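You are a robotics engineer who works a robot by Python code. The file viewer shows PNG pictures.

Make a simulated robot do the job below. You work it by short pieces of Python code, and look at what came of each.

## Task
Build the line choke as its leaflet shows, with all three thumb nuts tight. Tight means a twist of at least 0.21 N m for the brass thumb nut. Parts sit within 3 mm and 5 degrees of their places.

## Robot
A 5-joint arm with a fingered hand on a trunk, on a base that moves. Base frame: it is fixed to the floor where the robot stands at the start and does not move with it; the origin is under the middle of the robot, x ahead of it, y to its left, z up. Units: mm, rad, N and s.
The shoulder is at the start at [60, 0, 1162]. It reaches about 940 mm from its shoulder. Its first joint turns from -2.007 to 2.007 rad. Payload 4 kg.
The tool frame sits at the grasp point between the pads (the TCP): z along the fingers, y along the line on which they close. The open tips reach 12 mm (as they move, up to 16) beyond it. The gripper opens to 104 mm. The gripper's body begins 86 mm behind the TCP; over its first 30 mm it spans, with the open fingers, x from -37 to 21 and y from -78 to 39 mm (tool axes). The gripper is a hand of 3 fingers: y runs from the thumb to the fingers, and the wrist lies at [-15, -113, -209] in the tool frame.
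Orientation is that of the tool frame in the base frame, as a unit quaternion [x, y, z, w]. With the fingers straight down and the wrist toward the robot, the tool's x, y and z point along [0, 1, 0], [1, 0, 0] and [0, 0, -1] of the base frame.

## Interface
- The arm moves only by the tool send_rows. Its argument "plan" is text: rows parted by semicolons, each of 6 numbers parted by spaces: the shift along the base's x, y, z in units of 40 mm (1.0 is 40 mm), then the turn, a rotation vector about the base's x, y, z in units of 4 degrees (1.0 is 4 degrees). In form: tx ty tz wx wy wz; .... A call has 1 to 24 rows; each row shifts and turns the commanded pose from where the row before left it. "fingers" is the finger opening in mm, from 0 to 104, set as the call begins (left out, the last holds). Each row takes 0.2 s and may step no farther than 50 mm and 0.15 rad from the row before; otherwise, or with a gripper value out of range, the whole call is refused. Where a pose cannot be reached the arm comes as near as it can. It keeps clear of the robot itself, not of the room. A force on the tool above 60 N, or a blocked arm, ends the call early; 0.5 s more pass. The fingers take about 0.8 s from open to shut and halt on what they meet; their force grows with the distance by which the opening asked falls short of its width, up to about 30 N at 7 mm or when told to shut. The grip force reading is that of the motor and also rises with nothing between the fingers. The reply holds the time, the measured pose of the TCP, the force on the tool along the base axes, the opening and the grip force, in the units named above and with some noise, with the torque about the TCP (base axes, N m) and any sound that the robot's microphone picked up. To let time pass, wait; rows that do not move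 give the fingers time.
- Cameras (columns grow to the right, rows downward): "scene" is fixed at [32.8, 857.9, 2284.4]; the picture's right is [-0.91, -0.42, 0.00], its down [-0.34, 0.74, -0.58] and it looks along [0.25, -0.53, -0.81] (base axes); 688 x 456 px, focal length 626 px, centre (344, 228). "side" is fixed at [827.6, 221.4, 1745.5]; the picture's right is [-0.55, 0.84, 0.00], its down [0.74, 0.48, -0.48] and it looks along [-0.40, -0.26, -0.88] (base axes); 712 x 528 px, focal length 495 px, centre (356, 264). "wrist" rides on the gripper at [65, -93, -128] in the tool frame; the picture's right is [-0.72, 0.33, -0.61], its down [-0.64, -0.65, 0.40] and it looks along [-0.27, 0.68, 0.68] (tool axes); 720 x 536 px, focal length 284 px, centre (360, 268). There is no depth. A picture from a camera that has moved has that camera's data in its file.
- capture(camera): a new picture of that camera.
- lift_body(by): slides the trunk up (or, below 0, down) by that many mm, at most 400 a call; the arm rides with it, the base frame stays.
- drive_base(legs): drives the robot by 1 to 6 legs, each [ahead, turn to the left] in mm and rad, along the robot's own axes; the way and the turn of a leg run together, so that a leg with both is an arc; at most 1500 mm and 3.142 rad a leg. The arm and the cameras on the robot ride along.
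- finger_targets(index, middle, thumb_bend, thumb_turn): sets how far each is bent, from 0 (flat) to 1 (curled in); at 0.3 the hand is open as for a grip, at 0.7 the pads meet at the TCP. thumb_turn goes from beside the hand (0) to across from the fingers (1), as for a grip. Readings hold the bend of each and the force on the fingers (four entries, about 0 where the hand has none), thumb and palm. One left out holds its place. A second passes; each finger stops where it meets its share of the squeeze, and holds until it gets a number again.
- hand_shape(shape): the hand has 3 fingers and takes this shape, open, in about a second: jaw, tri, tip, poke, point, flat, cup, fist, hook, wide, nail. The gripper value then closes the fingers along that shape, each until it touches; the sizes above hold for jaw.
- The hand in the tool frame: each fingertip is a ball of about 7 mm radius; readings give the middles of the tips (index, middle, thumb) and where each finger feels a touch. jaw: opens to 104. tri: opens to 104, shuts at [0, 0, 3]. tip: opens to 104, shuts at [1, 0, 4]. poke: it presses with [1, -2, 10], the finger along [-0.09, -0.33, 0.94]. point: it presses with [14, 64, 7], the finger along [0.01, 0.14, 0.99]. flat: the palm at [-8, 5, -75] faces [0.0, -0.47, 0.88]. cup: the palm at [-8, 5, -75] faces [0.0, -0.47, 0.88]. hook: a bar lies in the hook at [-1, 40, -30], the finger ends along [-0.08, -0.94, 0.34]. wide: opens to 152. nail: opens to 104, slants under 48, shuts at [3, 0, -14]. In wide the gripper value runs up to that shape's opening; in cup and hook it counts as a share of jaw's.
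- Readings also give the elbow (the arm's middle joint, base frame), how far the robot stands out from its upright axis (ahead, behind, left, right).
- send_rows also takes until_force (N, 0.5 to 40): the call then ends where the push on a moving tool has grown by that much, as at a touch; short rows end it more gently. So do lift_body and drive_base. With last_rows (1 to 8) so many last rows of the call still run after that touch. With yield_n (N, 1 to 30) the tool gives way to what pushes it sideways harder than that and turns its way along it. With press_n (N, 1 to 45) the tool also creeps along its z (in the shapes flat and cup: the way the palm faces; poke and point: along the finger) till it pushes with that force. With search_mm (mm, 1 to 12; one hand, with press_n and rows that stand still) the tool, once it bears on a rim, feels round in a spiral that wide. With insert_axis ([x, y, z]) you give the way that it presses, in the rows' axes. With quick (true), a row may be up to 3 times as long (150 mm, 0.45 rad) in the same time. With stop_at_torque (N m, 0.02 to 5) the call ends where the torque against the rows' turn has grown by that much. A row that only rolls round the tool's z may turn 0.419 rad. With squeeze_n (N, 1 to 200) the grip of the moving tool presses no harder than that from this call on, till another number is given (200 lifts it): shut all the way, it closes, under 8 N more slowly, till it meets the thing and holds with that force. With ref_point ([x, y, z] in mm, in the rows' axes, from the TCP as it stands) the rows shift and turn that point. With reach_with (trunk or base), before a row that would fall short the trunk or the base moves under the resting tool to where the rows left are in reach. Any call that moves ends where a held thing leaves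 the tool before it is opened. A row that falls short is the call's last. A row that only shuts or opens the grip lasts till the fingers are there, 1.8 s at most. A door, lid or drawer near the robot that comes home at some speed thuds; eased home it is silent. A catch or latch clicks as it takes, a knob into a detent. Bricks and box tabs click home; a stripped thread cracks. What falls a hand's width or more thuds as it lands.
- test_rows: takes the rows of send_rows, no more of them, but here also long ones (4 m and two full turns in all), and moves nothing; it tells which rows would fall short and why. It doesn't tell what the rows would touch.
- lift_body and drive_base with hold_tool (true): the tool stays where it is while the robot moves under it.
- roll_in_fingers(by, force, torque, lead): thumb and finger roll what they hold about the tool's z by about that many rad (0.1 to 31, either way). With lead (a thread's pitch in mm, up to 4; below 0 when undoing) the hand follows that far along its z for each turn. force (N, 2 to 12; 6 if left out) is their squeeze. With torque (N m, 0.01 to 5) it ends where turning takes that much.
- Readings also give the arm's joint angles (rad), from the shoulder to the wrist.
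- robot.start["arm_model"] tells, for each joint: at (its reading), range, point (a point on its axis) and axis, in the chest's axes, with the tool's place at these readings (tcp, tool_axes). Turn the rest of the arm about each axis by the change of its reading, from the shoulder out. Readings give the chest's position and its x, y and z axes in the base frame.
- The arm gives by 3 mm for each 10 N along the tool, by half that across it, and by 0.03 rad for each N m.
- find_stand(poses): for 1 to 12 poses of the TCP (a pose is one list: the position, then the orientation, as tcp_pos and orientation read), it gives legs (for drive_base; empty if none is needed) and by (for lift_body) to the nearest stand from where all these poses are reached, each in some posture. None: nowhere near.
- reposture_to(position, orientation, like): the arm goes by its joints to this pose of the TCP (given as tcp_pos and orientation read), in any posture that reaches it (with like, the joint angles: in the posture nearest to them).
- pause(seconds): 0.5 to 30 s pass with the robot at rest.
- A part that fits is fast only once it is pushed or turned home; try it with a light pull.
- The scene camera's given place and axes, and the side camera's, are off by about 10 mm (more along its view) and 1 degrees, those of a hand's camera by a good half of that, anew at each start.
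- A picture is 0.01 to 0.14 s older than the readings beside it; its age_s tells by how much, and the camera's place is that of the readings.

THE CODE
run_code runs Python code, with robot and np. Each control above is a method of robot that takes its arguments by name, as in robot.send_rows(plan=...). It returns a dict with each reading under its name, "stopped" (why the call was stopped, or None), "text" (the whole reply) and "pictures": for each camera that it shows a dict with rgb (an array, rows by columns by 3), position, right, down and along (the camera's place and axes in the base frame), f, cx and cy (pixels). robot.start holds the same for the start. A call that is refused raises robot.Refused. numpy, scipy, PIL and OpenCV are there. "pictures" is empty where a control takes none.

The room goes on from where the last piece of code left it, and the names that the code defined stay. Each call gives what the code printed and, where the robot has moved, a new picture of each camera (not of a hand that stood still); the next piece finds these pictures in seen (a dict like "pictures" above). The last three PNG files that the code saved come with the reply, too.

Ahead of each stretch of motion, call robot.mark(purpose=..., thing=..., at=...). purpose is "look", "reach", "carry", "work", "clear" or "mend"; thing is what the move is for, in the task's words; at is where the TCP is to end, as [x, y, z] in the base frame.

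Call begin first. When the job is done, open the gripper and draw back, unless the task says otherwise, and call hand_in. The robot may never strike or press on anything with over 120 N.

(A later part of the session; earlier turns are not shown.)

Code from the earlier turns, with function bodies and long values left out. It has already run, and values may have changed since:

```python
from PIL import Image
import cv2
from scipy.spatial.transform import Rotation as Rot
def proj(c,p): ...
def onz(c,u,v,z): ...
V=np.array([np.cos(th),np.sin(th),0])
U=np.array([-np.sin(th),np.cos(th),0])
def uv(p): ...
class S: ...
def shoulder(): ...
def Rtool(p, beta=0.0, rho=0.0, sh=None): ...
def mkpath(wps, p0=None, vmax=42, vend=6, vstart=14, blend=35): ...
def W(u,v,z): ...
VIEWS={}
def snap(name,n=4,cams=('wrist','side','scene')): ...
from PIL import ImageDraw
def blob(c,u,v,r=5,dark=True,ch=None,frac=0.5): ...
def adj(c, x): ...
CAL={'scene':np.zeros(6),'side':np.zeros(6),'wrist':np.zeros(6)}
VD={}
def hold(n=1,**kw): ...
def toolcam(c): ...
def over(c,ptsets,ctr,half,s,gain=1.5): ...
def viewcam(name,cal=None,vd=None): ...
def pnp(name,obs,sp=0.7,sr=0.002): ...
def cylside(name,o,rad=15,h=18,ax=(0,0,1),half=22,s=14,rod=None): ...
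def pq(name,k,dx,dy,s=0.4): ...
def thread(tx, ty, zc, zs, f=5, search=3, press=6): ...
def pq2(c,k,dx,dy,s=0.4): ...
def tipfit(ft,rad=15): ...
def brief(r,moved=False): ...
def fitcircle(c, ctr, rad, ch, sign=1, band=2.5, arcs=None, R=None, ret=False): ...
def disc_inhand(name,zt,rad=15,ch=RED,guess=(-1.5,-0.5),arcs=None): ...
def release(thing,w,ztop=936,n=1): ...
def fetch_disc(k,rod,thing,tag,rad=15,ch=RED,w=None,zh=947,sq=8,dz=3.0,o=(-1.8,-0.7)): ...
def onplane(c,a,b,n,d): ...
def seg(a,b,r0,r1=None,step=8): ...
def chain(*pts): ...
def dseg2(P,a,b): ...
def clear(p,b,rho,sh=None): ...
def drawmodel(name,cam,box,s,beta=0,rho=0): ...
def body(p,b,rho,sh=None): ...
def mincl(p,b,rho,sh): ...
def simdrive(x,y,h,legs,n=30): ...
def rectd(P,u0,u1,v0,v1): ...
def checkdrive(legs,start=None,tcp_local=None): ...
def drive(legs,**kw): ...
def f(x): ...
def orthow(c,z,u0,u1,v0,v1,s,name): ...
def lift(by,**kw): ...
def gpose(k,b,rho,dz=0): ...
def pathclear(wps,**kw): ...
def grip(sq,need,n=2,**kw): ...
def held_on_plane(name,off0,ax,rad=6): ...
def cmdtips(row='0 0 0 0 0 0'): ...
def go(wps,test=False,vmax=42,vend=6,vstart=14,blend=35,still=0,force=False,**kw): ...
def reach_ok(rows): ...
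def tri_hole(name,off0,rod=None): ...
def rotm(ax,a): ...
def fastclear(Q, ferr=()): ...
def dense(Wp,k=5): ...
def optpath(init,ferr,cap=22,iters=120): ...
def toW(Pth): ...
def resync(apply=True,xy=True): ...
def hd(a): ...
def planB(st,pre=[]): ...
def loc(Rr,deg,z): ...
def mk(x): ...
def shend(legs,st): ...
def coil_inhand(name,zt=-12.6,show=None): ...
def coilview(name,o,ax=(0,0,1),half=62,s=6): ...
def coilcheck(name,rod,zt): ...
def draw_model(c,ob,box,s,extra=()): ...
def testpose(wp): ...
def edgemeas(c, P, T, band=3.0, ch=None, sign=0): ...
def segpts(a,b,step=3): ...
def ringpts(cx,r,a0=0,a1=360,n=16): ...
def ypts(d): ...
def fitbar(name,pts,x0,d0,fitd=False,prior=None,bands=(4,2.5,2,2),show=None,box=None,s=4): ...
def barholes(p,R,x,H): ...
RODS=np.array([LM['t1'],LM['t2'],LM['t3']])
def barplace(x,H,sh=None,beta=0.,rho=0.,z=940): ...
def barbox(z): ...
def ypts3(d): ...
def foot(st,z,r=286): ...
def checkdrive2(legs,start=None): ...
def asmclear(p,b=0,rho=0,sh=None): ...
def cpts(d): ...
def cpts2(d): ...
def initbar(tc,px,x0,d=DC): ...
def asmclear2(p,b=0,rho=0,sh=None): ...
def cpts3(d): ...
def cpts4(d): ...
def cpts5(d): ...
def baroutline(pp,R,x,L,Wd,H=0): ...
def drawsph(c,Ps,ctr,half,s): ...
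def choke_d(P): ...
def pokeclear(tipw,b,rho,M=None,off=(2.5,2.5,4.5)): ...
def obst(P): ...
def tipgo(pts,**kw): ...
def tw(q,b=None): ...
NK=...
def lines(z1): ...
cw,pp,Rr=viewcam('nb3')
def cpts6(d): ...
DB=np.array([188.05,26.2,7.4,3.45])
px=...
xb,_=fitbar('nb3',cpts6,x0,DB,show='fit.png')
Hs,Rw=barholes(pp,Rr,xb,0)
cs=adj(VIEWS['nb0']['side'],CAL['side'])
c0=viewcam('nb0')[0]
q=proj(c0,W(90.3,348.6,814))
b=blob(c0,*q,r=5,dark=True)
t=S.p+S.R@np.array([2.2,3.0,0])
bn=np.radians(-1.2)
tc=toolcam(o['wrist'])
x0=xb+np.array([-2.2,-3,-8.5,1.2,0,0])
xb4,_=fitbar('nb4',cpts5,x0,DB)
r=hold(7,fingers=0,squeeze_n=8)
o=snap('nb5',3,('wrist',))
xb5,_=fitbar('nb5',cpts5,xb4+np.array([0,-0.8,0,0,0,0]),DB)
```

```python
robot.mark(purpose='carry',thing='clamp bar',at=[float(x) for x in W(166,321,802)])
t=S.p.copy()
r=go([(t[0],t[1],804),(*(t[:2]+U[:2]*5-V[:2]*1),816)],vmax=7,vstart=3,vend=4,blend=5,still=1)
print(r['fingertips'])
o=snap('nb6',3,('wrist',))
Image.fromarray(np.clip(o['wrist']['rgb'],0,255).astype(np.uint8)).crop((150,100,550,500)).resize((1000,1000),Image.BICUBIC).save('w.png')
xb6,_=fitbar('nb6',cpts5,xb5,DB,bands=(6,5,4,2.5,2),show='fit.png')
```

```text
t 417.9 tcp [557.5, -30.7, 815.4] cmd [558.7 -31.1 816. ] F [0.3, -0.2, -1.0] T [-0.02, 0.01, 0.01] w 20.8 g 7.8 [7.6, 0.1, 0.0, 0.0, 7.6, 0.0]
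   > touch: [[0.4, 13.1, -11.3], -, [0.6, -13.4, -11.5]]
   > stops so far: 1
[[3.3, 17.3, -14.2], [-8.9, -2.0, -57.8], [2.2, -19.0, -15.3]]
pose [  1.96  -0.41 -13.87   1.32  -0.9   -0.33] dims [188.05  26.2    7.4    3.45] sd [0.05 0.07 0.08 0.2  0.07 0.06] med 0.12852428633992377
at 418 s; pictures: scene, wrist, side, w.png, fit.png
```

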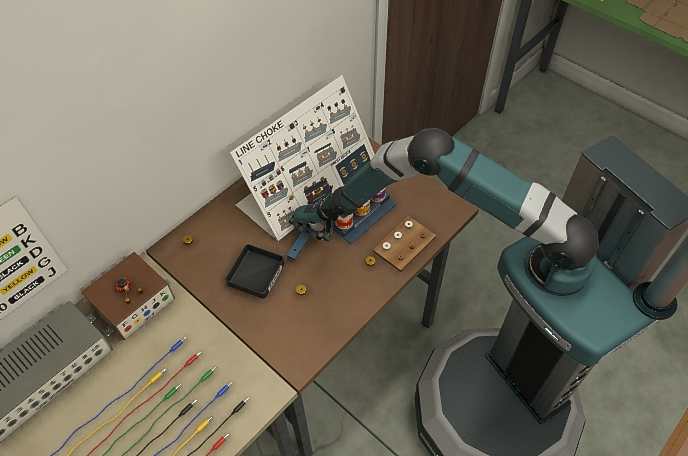

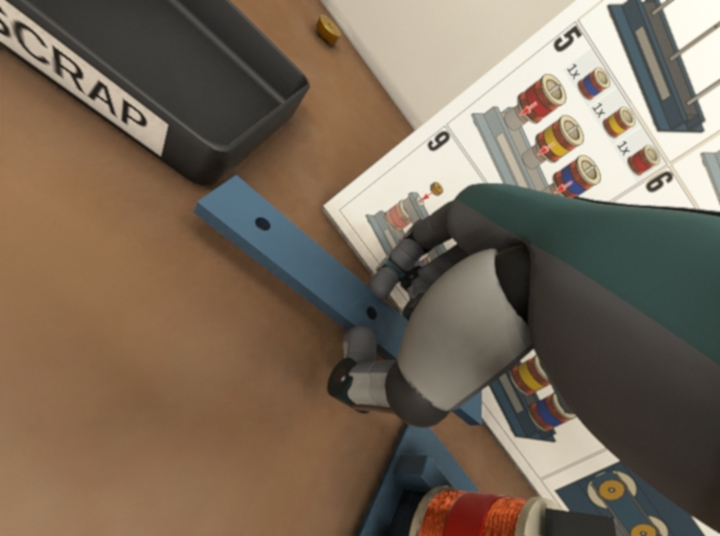

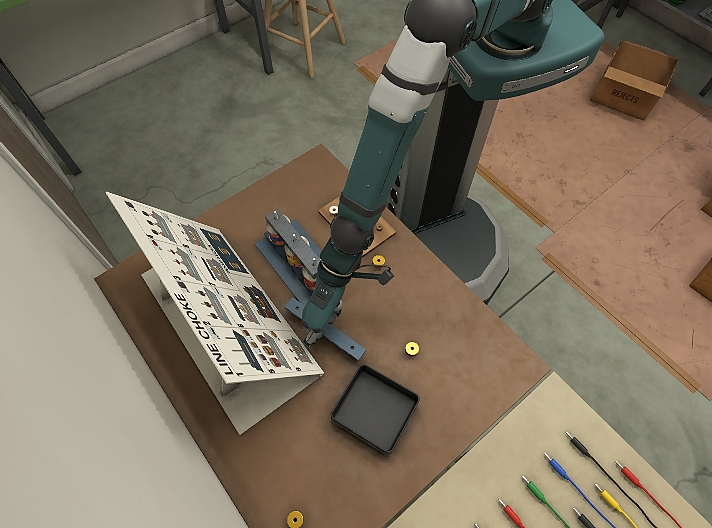

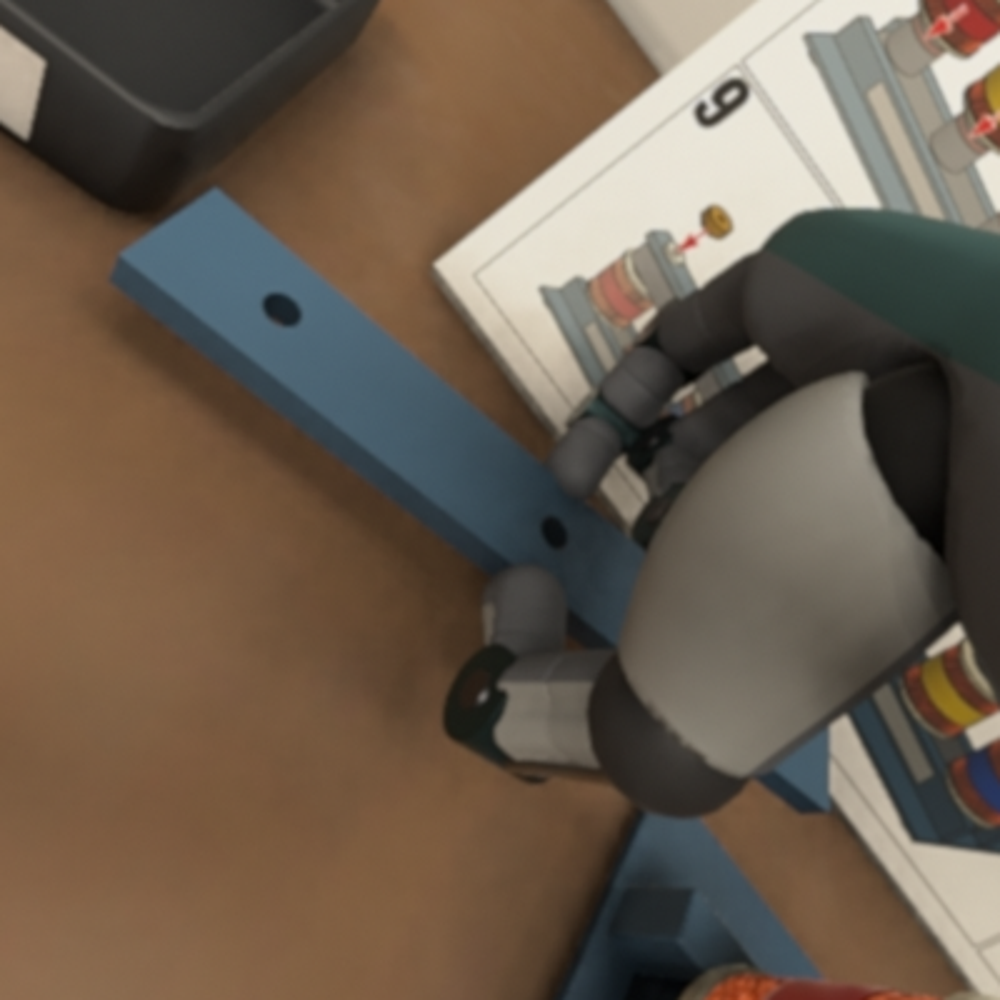

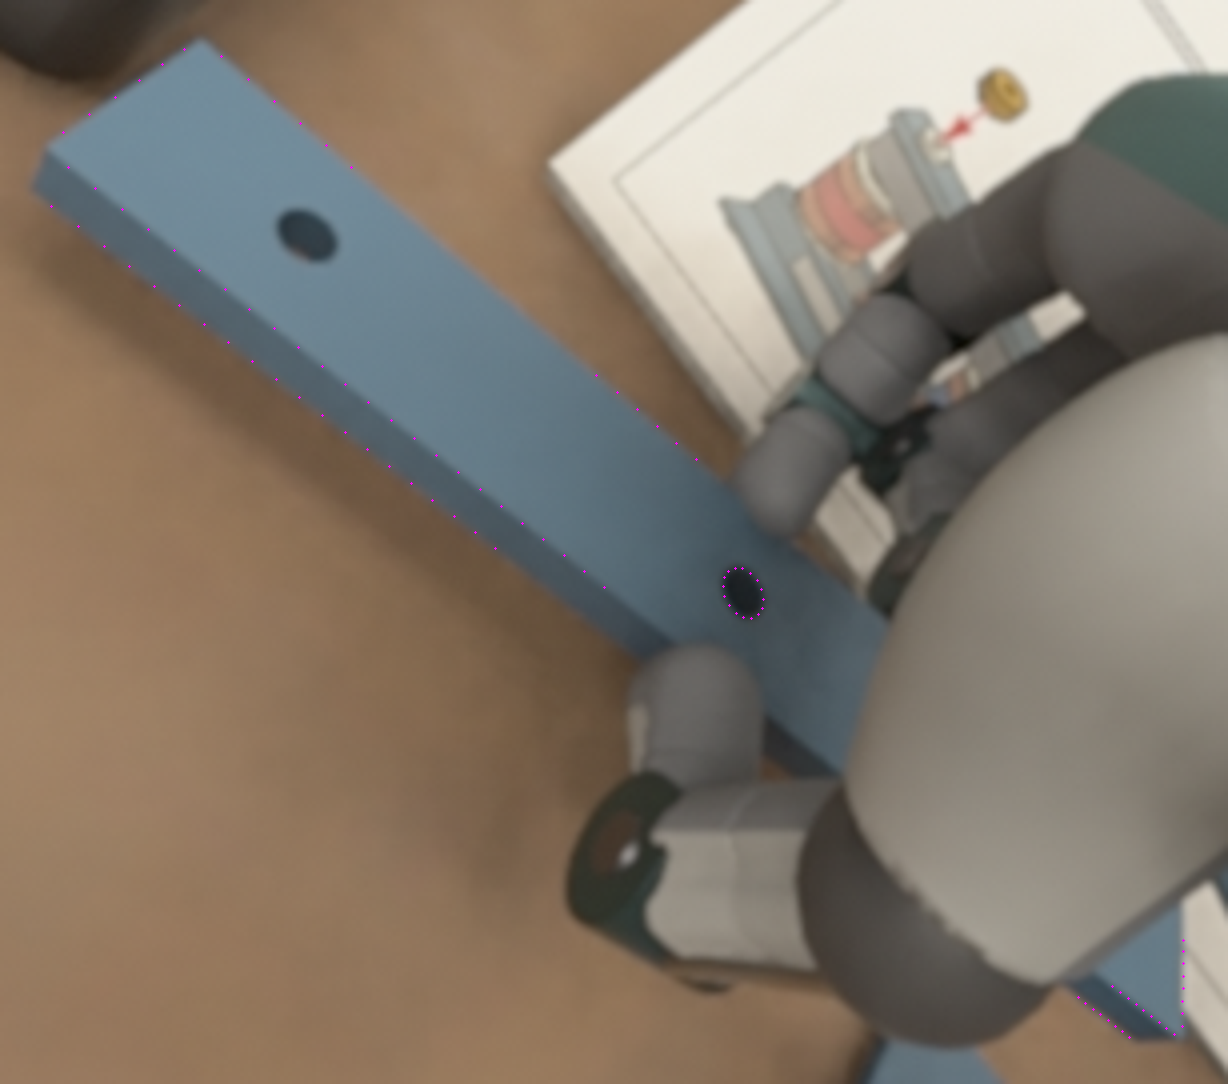

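```python
hd=np.array([np.cos(S.head),np.sin(S.head),0])
for dr in (0,-30,-44,-55):
    sh=shoulder()+hd*dr
    from scipy.optimize import brentq
    rho=brentq(lambda a:barplace(xb6,7.4,sh,np.radians(-1.2),np.radians(a))[1],-15,15)
    p,yaw,tilt,roll=barplace(xb6,7.4,sh,np.radians(-1.2),np.radians(rho)); print(dr,round(rho,2),uv(p).round(1),round(yaw,2),round(tilt,2),round(roll,2))
```

```text
0 1.3 [-21.5 483.9 940. ] 0.0 -0.1 -0.13
-30 4.73 [-21.3 483.9 940. ] -0.0 2.02 -0.2
-44 6.29 [-21.2 483.9 940. ] 0.0 2.99 -0.27
-55 7.51 [-21.1 483.9 940. ] -0.0 3.73 -0.34
at 418 s; pictures: none, as the robot has not moved
```

```python
dr=40; sh=shoulder()+hd*dr; bn=np.radians(-1.2)
rho=np.radians(brentq(lambda a:barplace(xb6,7.4,sh,bn,np.radians(a))[1],-15,15))
p,yaw,tilt,roll=barplace(xb6,7.4,sh,bn,rho,z=932); print(np.degrees(rho),uv(p),yaw,tilt,roll)
pe=p-hd*dr; print(uv(pe))
wps=[(*W(141,532,900),bn,0),(*W(100,510,936),bn,rho*0.4),(*pe,bn,rho)]
def barsph(p,R,x):
    Rb=Rot.from_rotvec(np.radians(x[3:6])).as_matrix(); P=np.array([[a,b,3.7] for a in np.linspace(-90,90,19) for b in (-9.4,0,9.4)])
    return np.c_[p+(x[:3]+P@Rb.T)@R.T,np.full(len(P),5.2)]
worst=[]
for q in mkpath(wps,vmax=6,vstart=6,vend=6,blend=40):
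    R=Rtool(q[:3],q[3],q[4]); d=choke_d(barsph(q[:3],R,xb6)); worst.append(min((round(float(v_.min()),1),k) for k,v_ in d.items()))
    Pw=np.c_[q[:3]+NK['idx'][:,:3]@R.T,NK['idx'][:,3]]; worst.append((round(float(obst(Pw)['leaf'].min()),1),'idx-leaf'))
print(sorted(set(worst))[:5]); checkdrive2([[dr,0]])
if go(wps,test=True,blend=40,vmax=30,vstart=10) and min(worst)[0]>8:
    robot.mark(purpose='carry',thing='clamp bar',at=[float(x) for x in p])
    r=go(wps,blend=40,vmax=30,vstart=10)
    if not r['stopped']:
        r=drive([[dr,0]]); print(r.get('touch'),r['fingertips'])
o=snap('nb7',4,('wrist','side'))
xb7,_=fitbar('nb7',cpts5,xb6,DB,bands=(6,5,4,2.5,2),show='fit.png')
```

```text
-3.3958488136930045 [-21.84 483.87 932.  ] 1.8729247785683745e-14 -2.997193979632327 -0.18354371089244126
[-60.36 473.09 932.  ]
[(15.8, 'rod'), (16.0, 'rod'), (16.1, 'rod'), (16.7, 'rod'), (17.2, 'rod')]
end [-49. -91.] h 15.6 sh [  9. -75.] wheel-R 94.0 wheel-L 492.0 wheel-wall 592.0 round-R 135.0 round-wall 644.0
13 rows ok
t 420.9 tcp [432.2, -205.5, 932.2] cmd [ 430.9 -204.3  932. ] F [0.7, 0.7, -1.3] T [0.03, -0.01, -0.03] w 20.8 g 8.1 [7.3, 0.0, 0.0, 0.0, 7.4, 0.0]
   > touch: [[1.1, 12.4, -11.8], -, [0.3, -12.7, -12.1]]
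   > stops so far: 1
base [-101.3, -14.3, 0.983] [-45.06 -91.84] chest [-101.8  -17.8 1200.9] 56.34966160971272
t 422.0 tcp [455.3, -171.3, 931.3] cmd [ 453.4 -169.6  932.3] F [-0.2, 0.1, -2.0] T [-0.04, -0.01, -0.04] w 20.8 g 7.4 [7.4, 0.1, 0.0, 0.0, 7.4, 0.0]
   > touch: [[1.0, 12.5, -12.1], -, [0.5, -13.1, -11.7]]
   > stops so far: 1
[[1.0, 12.5, -12.1], None, [0.5, -13.1, -11.7]] [[3.3, 17.3, -14.2], [-8.9, -2.0, -57.8], [2.2, -19.0, -15.3]]
pose [  1.91  -0.46 -13.75   2.23  -1.52   0.06] dims [188.05  26.2    7.4    3.45] sd [0.06 0.07 0.08 0.2  0.07 0.06] med 0.11373556595731812
at 422 s; pictures: scene, wrist, side, fit.png
```

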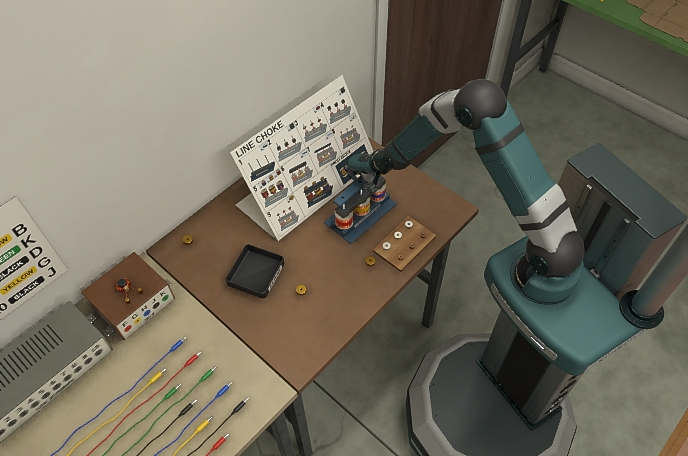

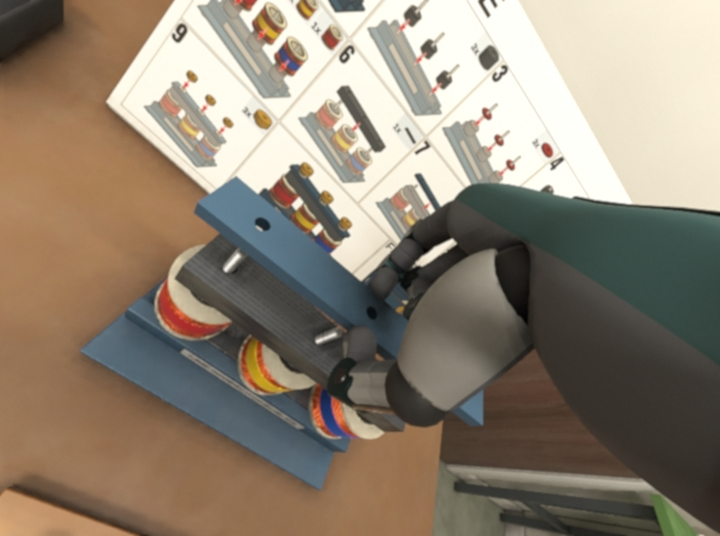

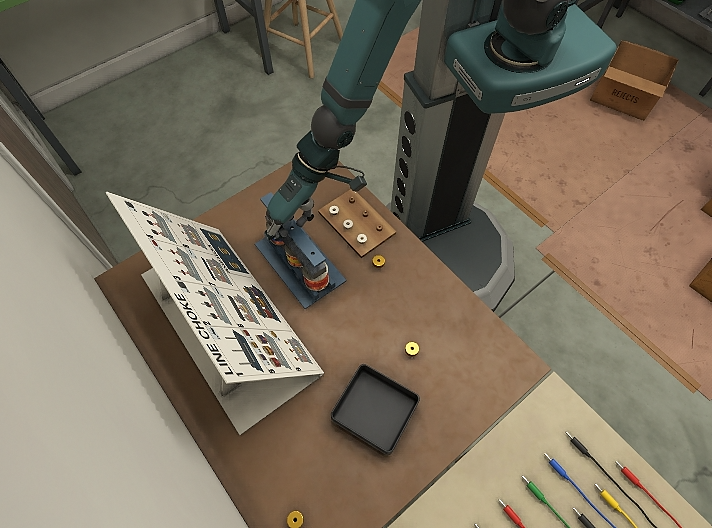

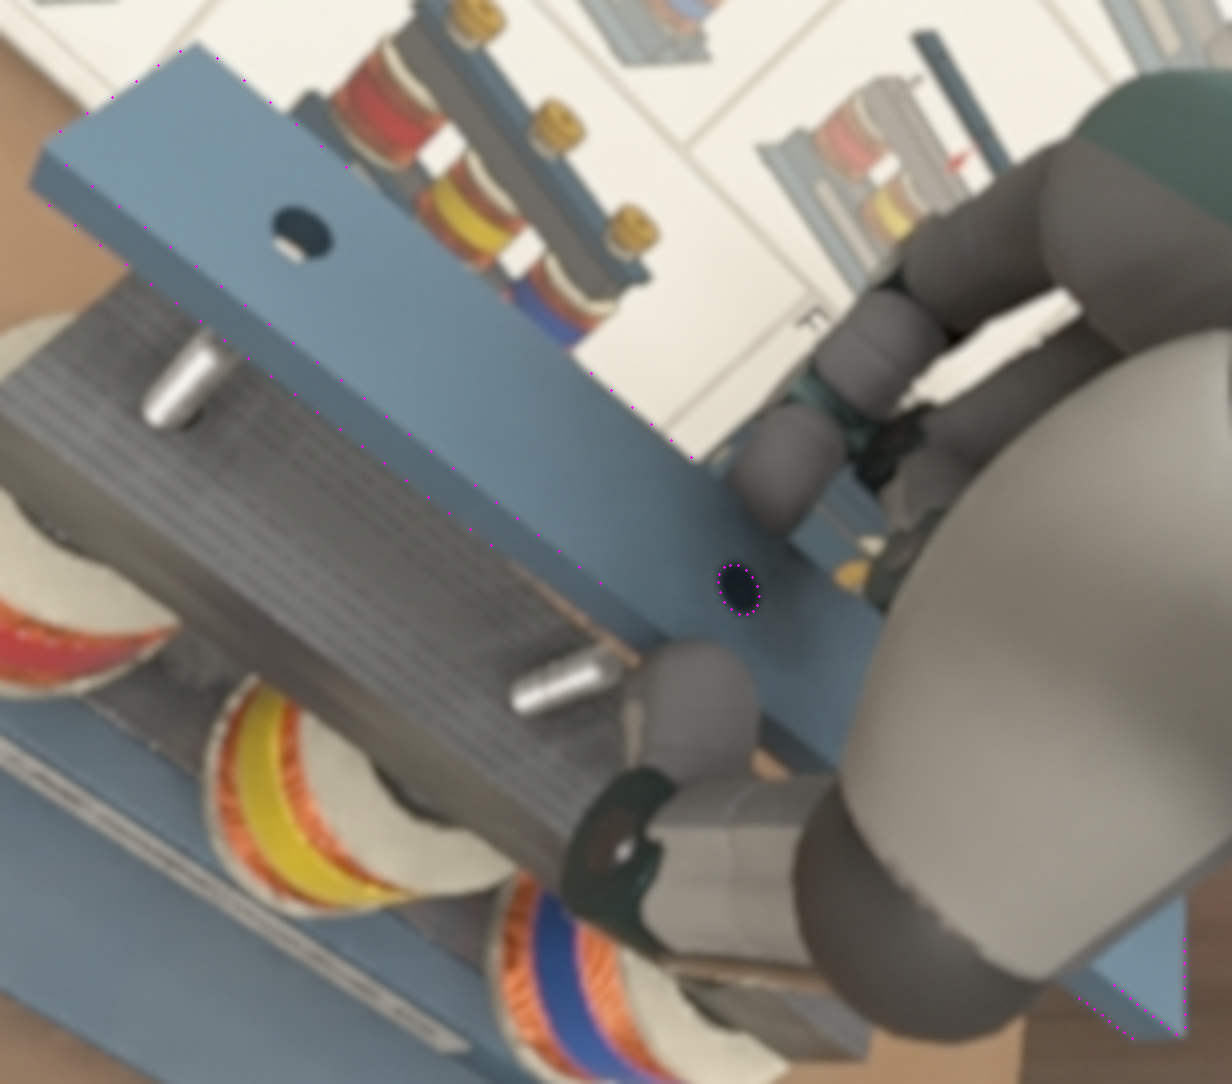

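```python
def rodpts(c,t,z0=895,r=3.0):
    # silhouette lines and top rim of a rod
    e=np.asarray(c['position'])[:2]-t[:2]; n=np.r_[-e[1],e[0],0]/np.linalg.norm(e)
    L=[np.array([np.r_[t[:2],z]+s*r*n for z in np.linspace(z0,t[2],12)]) for s in (-1,1)]
    rim=np.array([t+r*np.array([np.cos(a),np.sin(a),0]) for a in np.linspace(0,2*np.pi,20)[:-1]])
    return np.vstack(L+[rim])
def rodshow(names,file,half=18,s=16,gain=1.6,ks=(2,1)):
    T=2*half*s; M=Image.new('RGB',(T*len(ks),T*len(names)))
    for i,n in enumerate(names):
        c=viewcam(n)[0]
        for j,k in enumerate(ks):
            im=over(c,[rodpts(c,RODS[k])],RODS[k]-[0,0,7],half,s,gain); ImageDraw.Draw(im).text((4,4),n+' t%d'%(k+1),fill=(255,255,0)); M.paste(im,(j*T,i*T))
    M.save(file)
print([ (k,VD[k].round(3)) for k in VD if k in ('in','an','blk','fall','nb7')])
rodshow(['nb7','in','an'],'rods.png')
c,pp,Rr=viewcam('nb7'); print(uv(pp),uv(S.p))
```

```text
[('an', array([-0.29,  0.23,  0.33,  0.  ,  0.  , -0.  ]))]
[-20.97 485.17 931.76] [-20.32 483.68 932.3 ]
at 422 s; pictures: rods.png
```

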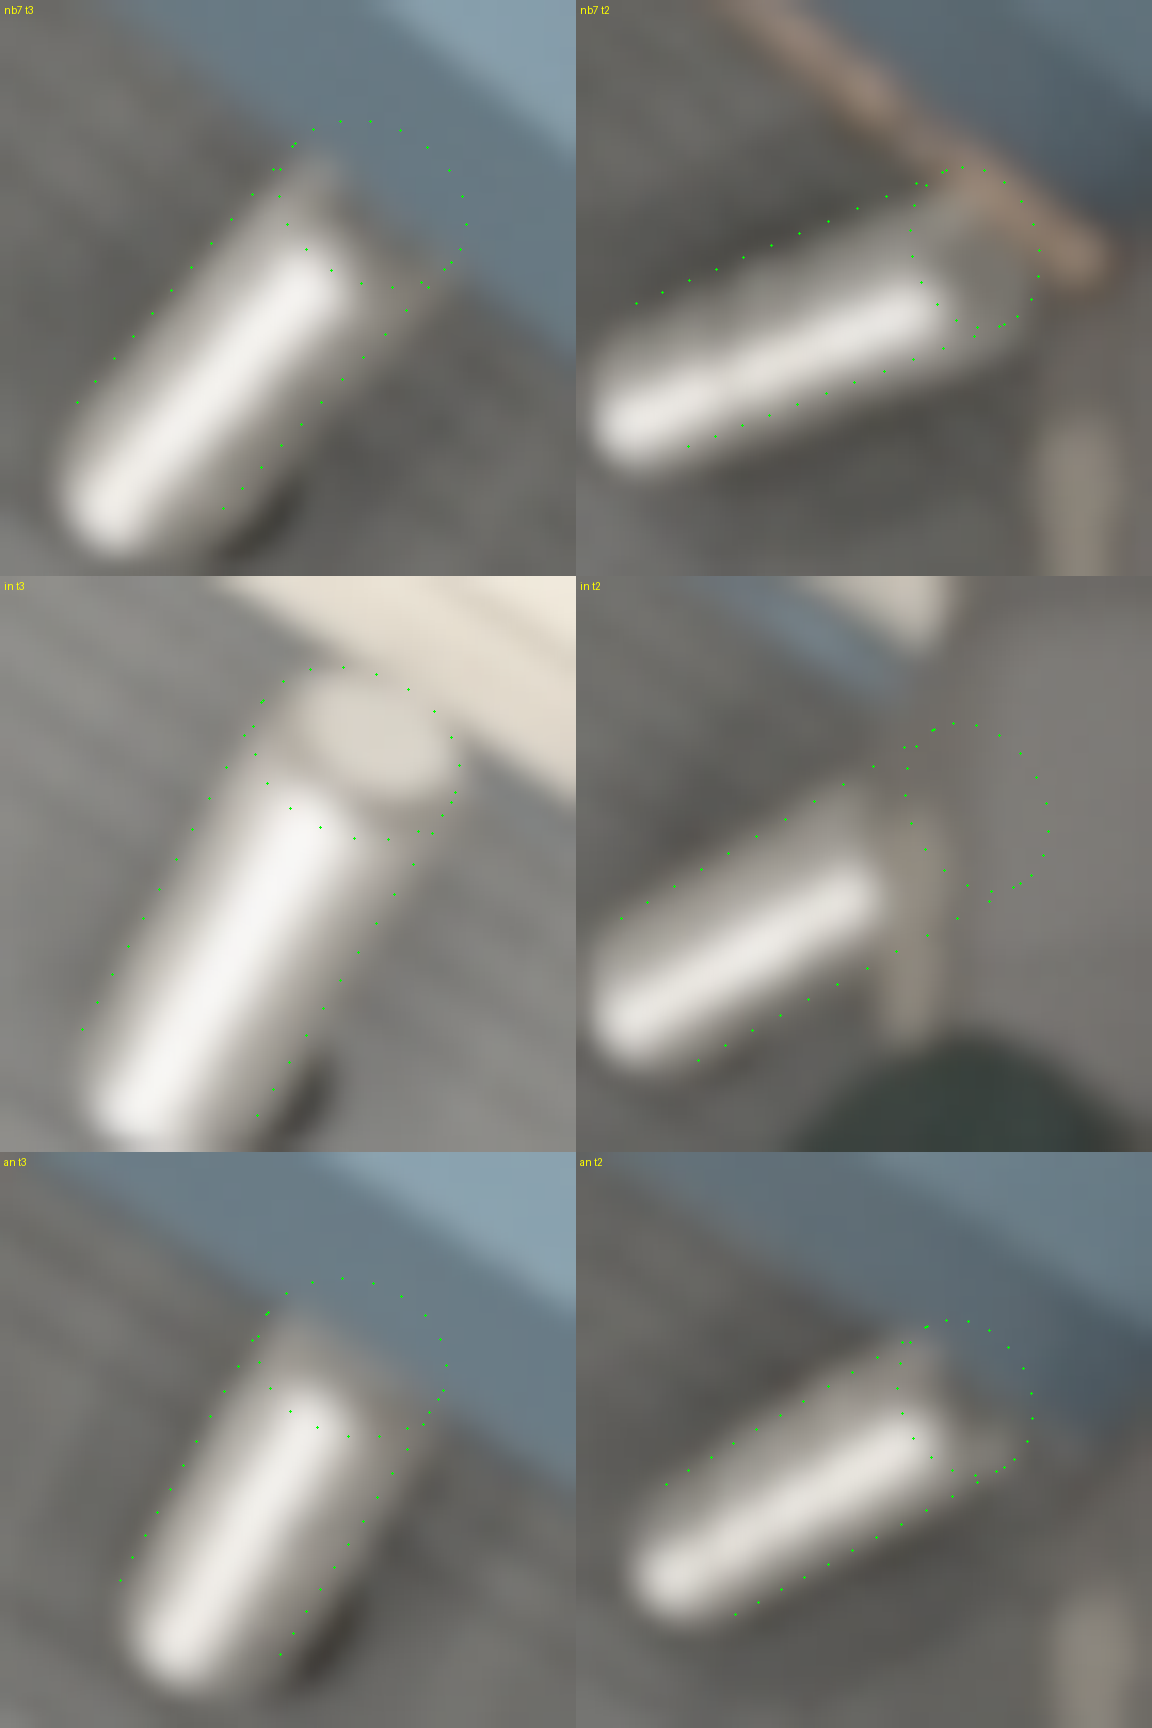

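```python
import matplotlib; matplotlib.use('Agg'); import matplotlib.pyplot as plt
def rodprof(c,t,zs):
    e=np.asarray(c['position'])[:2]-t[:2]; n=np.r_[-e[1],e[0],0]/np.linalg.norm(e); xs=np.arange(-7,7.01,0.1)
    P=np.array([[np.r_[t[:2],z]+x*n for x in xs] for z in zs]); q=proj(c,P).astype(np.float32)
    g=np.asarray(c['rgb'],np.float32).mean(2); G=cv2.remap(g,q[...,0]-.5,q[...,1]-.5,cv2.INTER_CUBIC)
    return xs,G.mean(0),n
def rodaxis(c,t,zs=np.arange(880,925,0.2),off=0):
    e=np.asarray(c['position'])[:2]-t[:2]; e=np.r_[e,0]/np.linalg.norm(e); n=np.array([-e[1],e[0],0])
    P=np.array([[np.r_[t[:2],z]+3*e+x*n for x in np.arange(-1.5,1.6,.5)+off] for z in zs]); q=proj(c,P).astype(np.float32)
    g=np.asarray(c['rgb'],np.float32).mean(2); return zs,cv2.remap(g,q[...,0]-.5,q[...,1]-.5,cv2.INTER_CUBIC).mean(1)
fig,ax=plt.subplots(2,2,figsize=(16,11))
for n in ('nb7','in','an'):
    c=viewcam(n)[0]
    for j,k in enumerate((2,1)):
        xs,g,nn=rodprof(c,RODS[k],np.arange(902,(909 if n=='in' and k==1 else 912),1.)); ax[0,j].plot(xs,g,label=n); ax[0,j].grid(True); ax[0,j].set_xticks(np.arange(-7,8))
        zs,g=rodaxis(c,RODS[k]); ax[1,j].plot(zs,g,label=n); ax[1,j].grid(True)
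        print(n,k,uv(nn).round(2))
ax[0,0].legend(); plt.tight_layout(); plt.savefig('prof.png',dpi=80)
```

```text
Traceback (most recent call last):
  File "code197", line 1, in <module>
    import matplotlib; matplotlib.use('Agg'); import matplotlib.pyplot as plt
    ^^^^^^^^^^^^^^^^^
ModuleNotFoundError: No module named 'matplotlib'
at 422 s; pictures: none, as the robot has not moved
```

```python
def rodprof(c,t,zs):
    e=np.asarray(c['position'])[:2]-t[:2]; n=np.r_[-e[1],e[0],0]/np.linalg.norm(e); xs=np.arange(-7,7.01,0.1)
    P=np.array([[np.r_[t[:2],z]+x*n for x in xs] for z in zs]); q=proj(c,P).astype(np.float32)
    g=np.asarray(c['rgb'],np.float32).mean(2); G=cv2.remap(g,q[...,0]-.5,q[...,1]-.5,cv2.INTER_CUBIC)
    return xs,G.mean(0),n
def rodaxis(c,t,zs=np.arange(880,925,0.2),off=0):
    e=np.asarray(c['position'])[:2]-t[:2]; e=np.r_[e,0]/np.linalg.norm(e); n=np.array([-e[1],e[0],0])
    P=np.array([[np.r_[t[:2],z]+3*e+x*n for x in np.arange(-1.5,1.6,.5)+off] for z in zs]); q=proj(c,P).astype(np.float32)
    g=np.asarray(c['rgb'],np.float32).mean(2); return zs,cv2.remap(g,q[...,0]-.5,q[...,1]-.5,cv2.INTER_CUBIC).mean(1)
def plot(curves,Wp=750,Hp=480,step=1,ymax=255):
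    im=Image.new('RGB',(Wp,Hp),'white'); d=ImageDraw.Draw(im); x0,x1=curves[0][0][0],curves[0][0][-1]
    X=lambda x:(x-x0)/(x1-x0)*(Wp-20)+10
    for x in np.arange(np.ceil(x0),x1+.01,step): d.line([X(x),0,X(x),Hp],fill=(210,210,210)); d.text((X(x)+1,Hp-12),'%g'%x,fill='black')
    for i,(xs,ys,lab) in enumerate(curves):
        col=['red','green','blue','magenta'][i%4]; d.line([(X(a),Hp-15-b/ymax*(Hp-20)) for a,b in zip(xs,ys)],fill=col,width=2); d.text((12,5+12*i),lab,fill=col)
    return im
def profshow(names,file):
    M=Image.new('RGB',(1500,960))
    for j,k in enumerate((2,1)):
        A=[];B=[]
        for n in names:
            c=viewcam(n)[0]; xs,g,nn=rodprof(c,RODS[k],np.arange(900,(906 if n=='in' and k==1 else 910),1.)); A.append((xs,g,n+str(uv(nn).round(2)))); zs,g=rodaxis(c,RODS[k]); B.append((zs,g,n))
        M.paste(plot(A),(j*750,0)); M.paste(plot(B,step=2),(j*750,480))
    M.save(file)
profshow(['nb7','in','an'],'prof.png')
```

```text
at 422 s; pictures: prof.png
```

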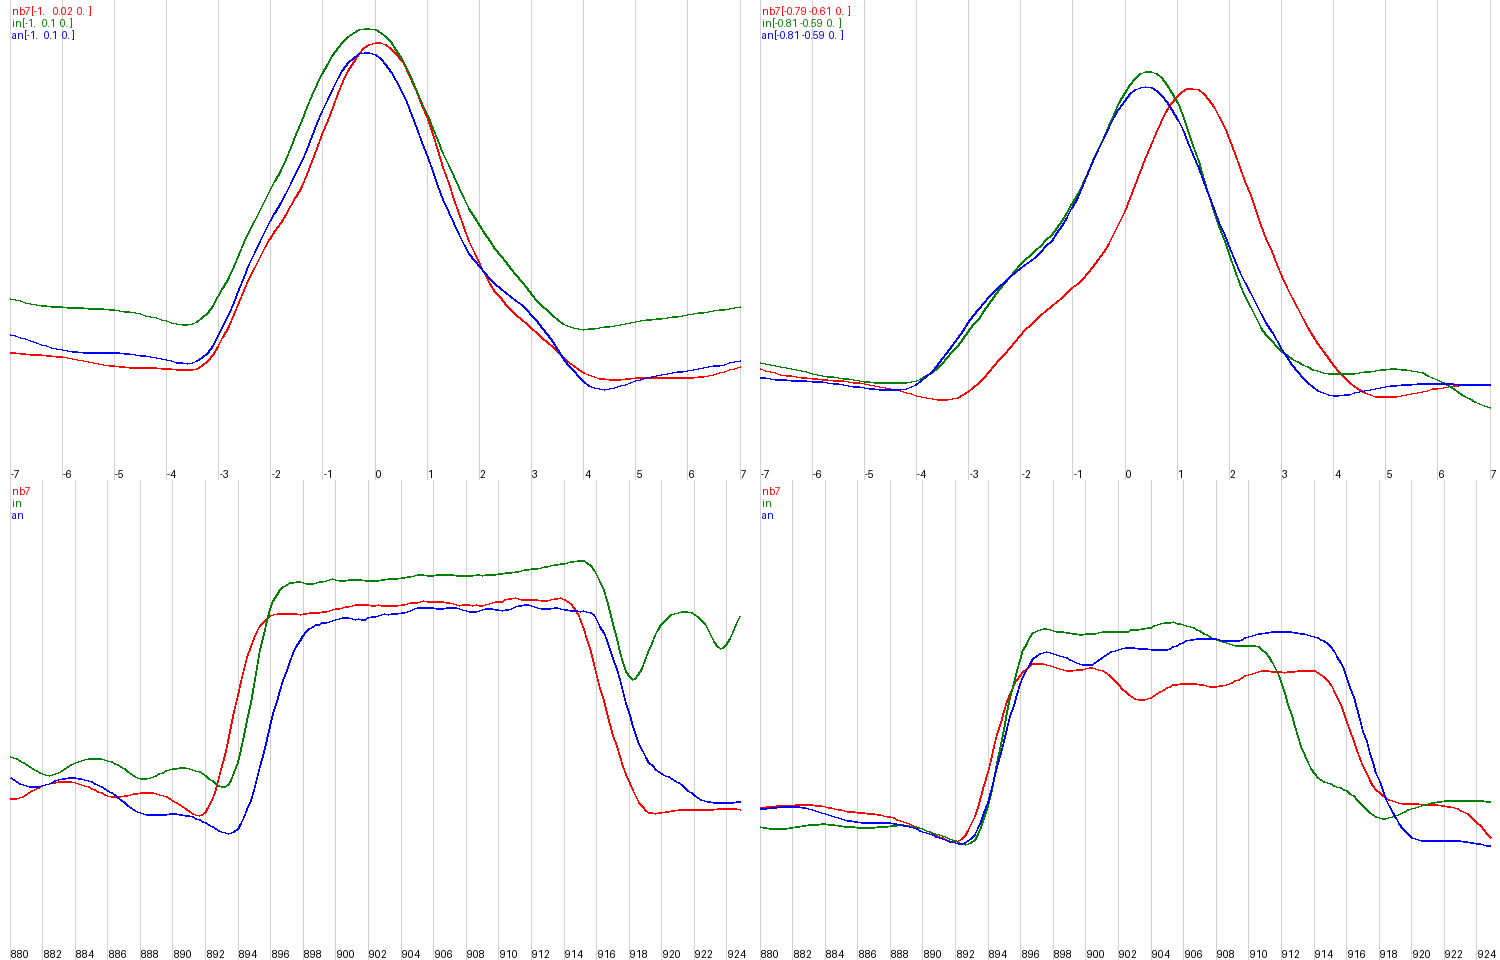

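```python
def cpts7(d):
    L,Wd,H,rh=d; l,w=L/2,Wd/2
    def arc(x,a0,a1,z=0):
        a=np.radians(np.arange(a0,a1,15.)); return np.c_[x+rh*np.cos(a),rh*np.sin(a),z+0*a],np.c_[-np.sin(a),np.cos(a),0*a]
    E=[segpts((l-3,w,0),(74,w,0)),segpts((30,w,0),(14,w,0)),segpts((l,-w+3,0),(l,w-3,0)),segpts((l-3,-w,0),(18,-w,0)),segpts((l-3,-w,H),(80,-w,H)),
       segpts((-l+2,-w,H),(-80,-w,H),1.5),segpts((-l,-w+2,0),(-l,2,0),1.5),segpts((-l+2,-w,0),(-78,-w,0),1.5),arc(0,0,360),arc(70,-20,201)]
    return np.vstack([e[0] for e in E]),np.vstack([e[1] for e in E])
c,pp,Rr=viewcam('nb7'); Rt=RODS+(-0.35*U-0.7*V)
for f in (cpts5,cpts7):
    x,_=fitbar('nb7',f,xb7,DB); Hs,Rw=barholes(pp,Rr,x,7.4)
    print([ (uv(h)-uv(t)).round(2) for h,t in zip(Hs,Rt)], 'roll',np.degrees(Rw[2,1]).round(2))
x6,_=fitbar('nb6',cpts7,xb6,DB); x5,_=fitbar('nb5',cpts7,xb5,DB)
xb7,_=fitbar('nb7',cpts7,xb7,DB)
print(np.degrees(Rot.from_matrix(Rr@S.R.T).as_rotvec()), np.degrees(Rot.from_matrix(Rtool(S.p,S.beta,S.rho)@S.R.T).as_rotvec()))
cs=adj(VIEWS['nb7']['side'],CAL['side']); Hs,Rw=barholes(pp,Rr,xb7,0)
over(cs,[baroutline(pp,Rr,xb7) if False else Hs],Hs[1],45,11,1.4).save('s.png')
q=proj(cs,Hs[2]); b=blob(cs,*q,r=3.5,dark=True); print('side h3',uv(onz(cs,*b,Hs[2][2]-0.5))-uv(Hs[2]))
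```

```text
pose [  1.91  -0.46 -13.75   2.23  -1.52   0.06] dims [188.05  26.2    7.4    3.45] sd [0.06 0.07 0.08 0.2  0.07 0.06] med 0.11150023663587343
[array([ 1.37,  1.77, 26.65]), array([ 1.09,  1.83, 22.11]), array([ 0.83,  1.88, 17.57])] roll -1.17
pose [  1.95  -0.37 -13.74   1.86  -1.57   0.1 ] dims [188.05  26.2    7.4    3.45] sd [0.04 0.07 0.07 0.23 0.06 0.05] med 0.12463943170426398
[array([ 1.4 ,  1.86, 26.69]), array([ 1.12,  1.97, 22.1 ]), array([ 0.85,  2.08, 17.5 ])] roll -0.8
pose [  1.96  -0.29 -13.78   1.11  -0.95  -0.27] dims [188.05  26.2    7.4    3.45] sd [0.04 0.06 0.07 0.19 0.06 0.05] med 0.048626670739299084
pose [  1.82  -0.62 -14.15   0.89   0.02  -0.37] dims [188.05  26.2    7.4    3.45] sd [0.03 0.06 0.07 0.19 0.06 0.05] med 0.04644123287624965
pose [  1.95  -0.37 -13.74   1.86  -1.57   0.1 ] dims [188.05  26.2    7.4    3.45] sd [0.04 0.07 0.07 0.23 0.06 0.05] med 0.12463943170426398
[-0.07  0.13  0.25] [0. 0. 0.]
side h3 [-1.38 -0.28 -0.5 ]
at 422 s; pictures: s.png
```

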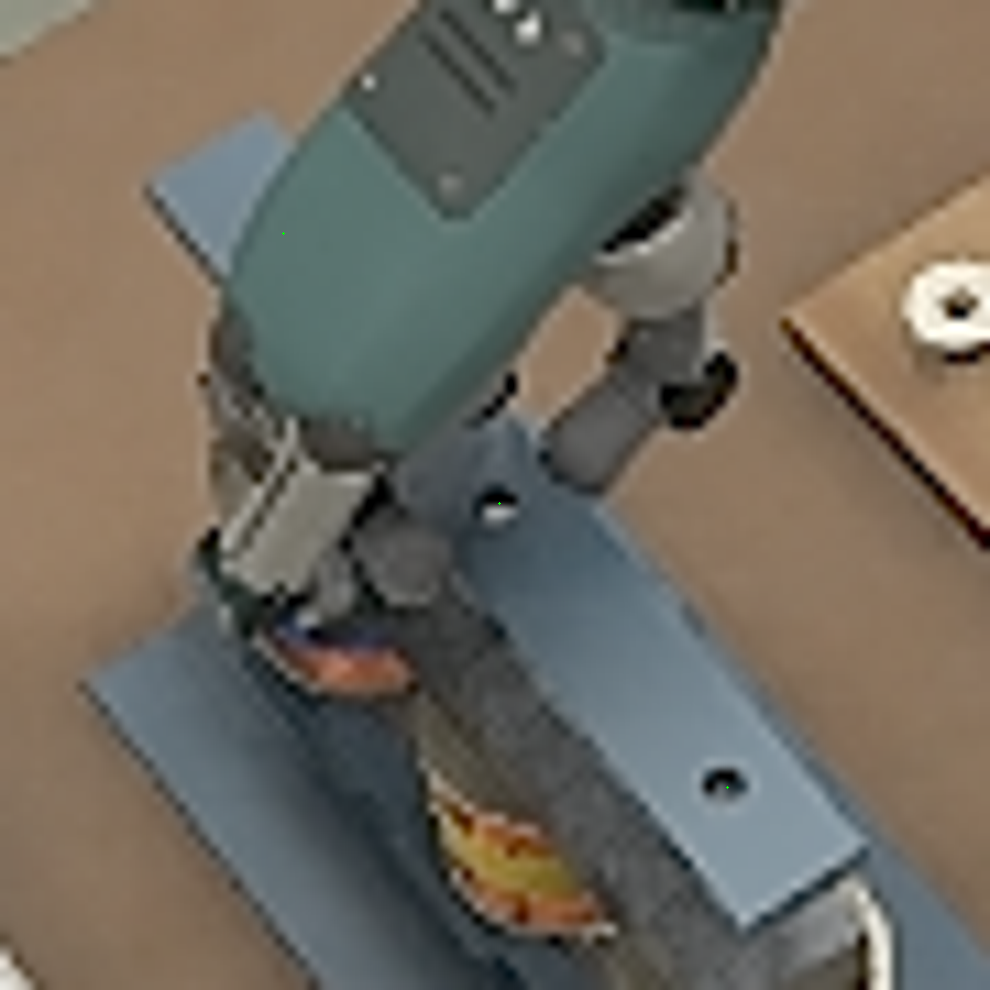

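```python
ZS=np.arange(897.5,903.1,0.5)
c7=viewcam('nb7')[0]; TPL={k:(rodprof(c7,Rt[k],ZS)[1],rodaxis(c7,Rt[k],np.arange(888,902,0.1),off=0.3*(k==1))[1]) for k in (1,2)}
def shift1d(a,b,step,lo,hi,mx=30):
    # shift of b against template a, gain and offset free
    best=[]
    for s_ in range(-mx,mx+1):
        x=a[lo:hi]; y=b[lo+s_:hi+s_]; best.append(np.corrcoef(x,y)[0,1])
    i=int(np.argmax(best)); i=min(max(i,1),2*mx-1); y0,y1,y2=best[i-1:i+2]
    return (i-mx+0.5*(y0-y2)/(y0-2*y1+y2))*step,y1
def rodfix(name,ks=(1,2)):
    c=viewcam(name)[0]; d=np.zeros(3)
    for it in range(3):
        A=[];b=[];cc=[]
        for k in ks:
            t=Rt[k]+d; xs,g,nn=rodprof(c,t,ZS+d[2]); s_,cq=shift1d(TPL[k][0],g,0.1,28,113,25); A.append(nn); b.append(s_); cc.append(cq)
            zs,g=rodaxis(c,t,np.arange(888,902,0.1)+d[2],off=0.3*(k==1)); s_,cq=shift1d(TPL[k][1],g,0.1,35,105,30); cc.append(cq)
            e=np.asarray(c['position'])-np.r_[t[:2],895]; h=np.hypot(*e[:2]); A.append(np.r_[-e[:2]/h*e[2]/(h-3),1]*0.55); b.append(s_*0.55)
        A=np.array(A); b=np.array(b); x=np.linalg.lstsq(np.vstack([A,np.eye(3)*0.05]),np.r_[b,-0.05*d],rcond=None)[0]; d=d+x
    print('rod shift',uv(d).round(2),'res',(b-A@x).round(2),'corr',np.round(cc,3)); return Rt+d
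def barerr(name,x0):
    T=rodfix(name); c,pp,Rr=viewcam(name); x,_=fitbar(name,cpts7,x0,DB,show='fit.png'); Hs,Rw=barholes(pp,Rr,x,7.4)
    E=np.array([uv(h)-uv(t) for h,t in zip(Hs,T)]); E[:,2]-=1.0
    print('holes-rods (h1,h2,h3)',E.round(2).tolist(),'roll',np.degrees(Rw[2,1]).round(2),'pp-cmd',(uv(pp)-uv(S.p)).round(2)); return x,E
_=barerr('nb7',xb7)
t=S.p-0.95*U-2.0*V
r=go([(t[0],t[1],926),(t[0],t[1],917.8)],vmax=5,vstart=4,vend=2,blend=3,still=1)
o=snap('nb8',5,('wrist','side')); xb8,E=barerr('nb8',xb7)
```

```text
rod shift [-0.  0.  0.] res [-0.  0.  0. -0.] corr [1. 1. 1. 1.]
pose [  1.95  -0.37 -13.74   1.86  -1.57   0.1 ] dims [188.05  26.2    7.4    3.45] sd [0.04 0.07 0.07 0.23 0.06 0.05] med 0.12005574752546552
holes-rods (h1,h2,h3) [[1.4, 1.86, 25.69], [1.12, 1.97, 21.1], [0.85, 2.08, 16.5]] roll -0.8 pp-cmd [-0.65  1.48 -0.54]
t 423.4 tcp [453.4, -171.7, 917.9] cmd [ 451.2 -169.9  917.8] F [-0.1, -0.3, -1.0] T [0.01, 0.03, -0.02] w 20.8 g 7.9 [7.6, 0.0, 0.1, 0.0, 7.6, 0.1]
   > touch: [[1.1, 13.1, -10.9], -, [-0.3, -13.2, -12.0]]
   > stops so far: 1
rod shift [ 0.62  0.21 -0.78] res [-0.03  0.04  0.   -0.04] corr [0.99 1.   0.99 1.  ]
pose [  1.73  -0.37 -13.73   2.15  -1.81  -1.  ] dims [188.05  26.2    7.4    3.45] sd [0.04 0.07 0.07 0.22 0.06 0.05] med 0.11592835041543184
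holes-rods (h1,h2,h3) [[-0.76, 1.07, 12.96], [-1.04, -0.06, 8.06], [-1.3, -1.2, 3.16]] roll -1.13 pp-cmd [-0.99  1.7   0.14]
at 423 s; pictures: scene, wrist, side, fit.png
```

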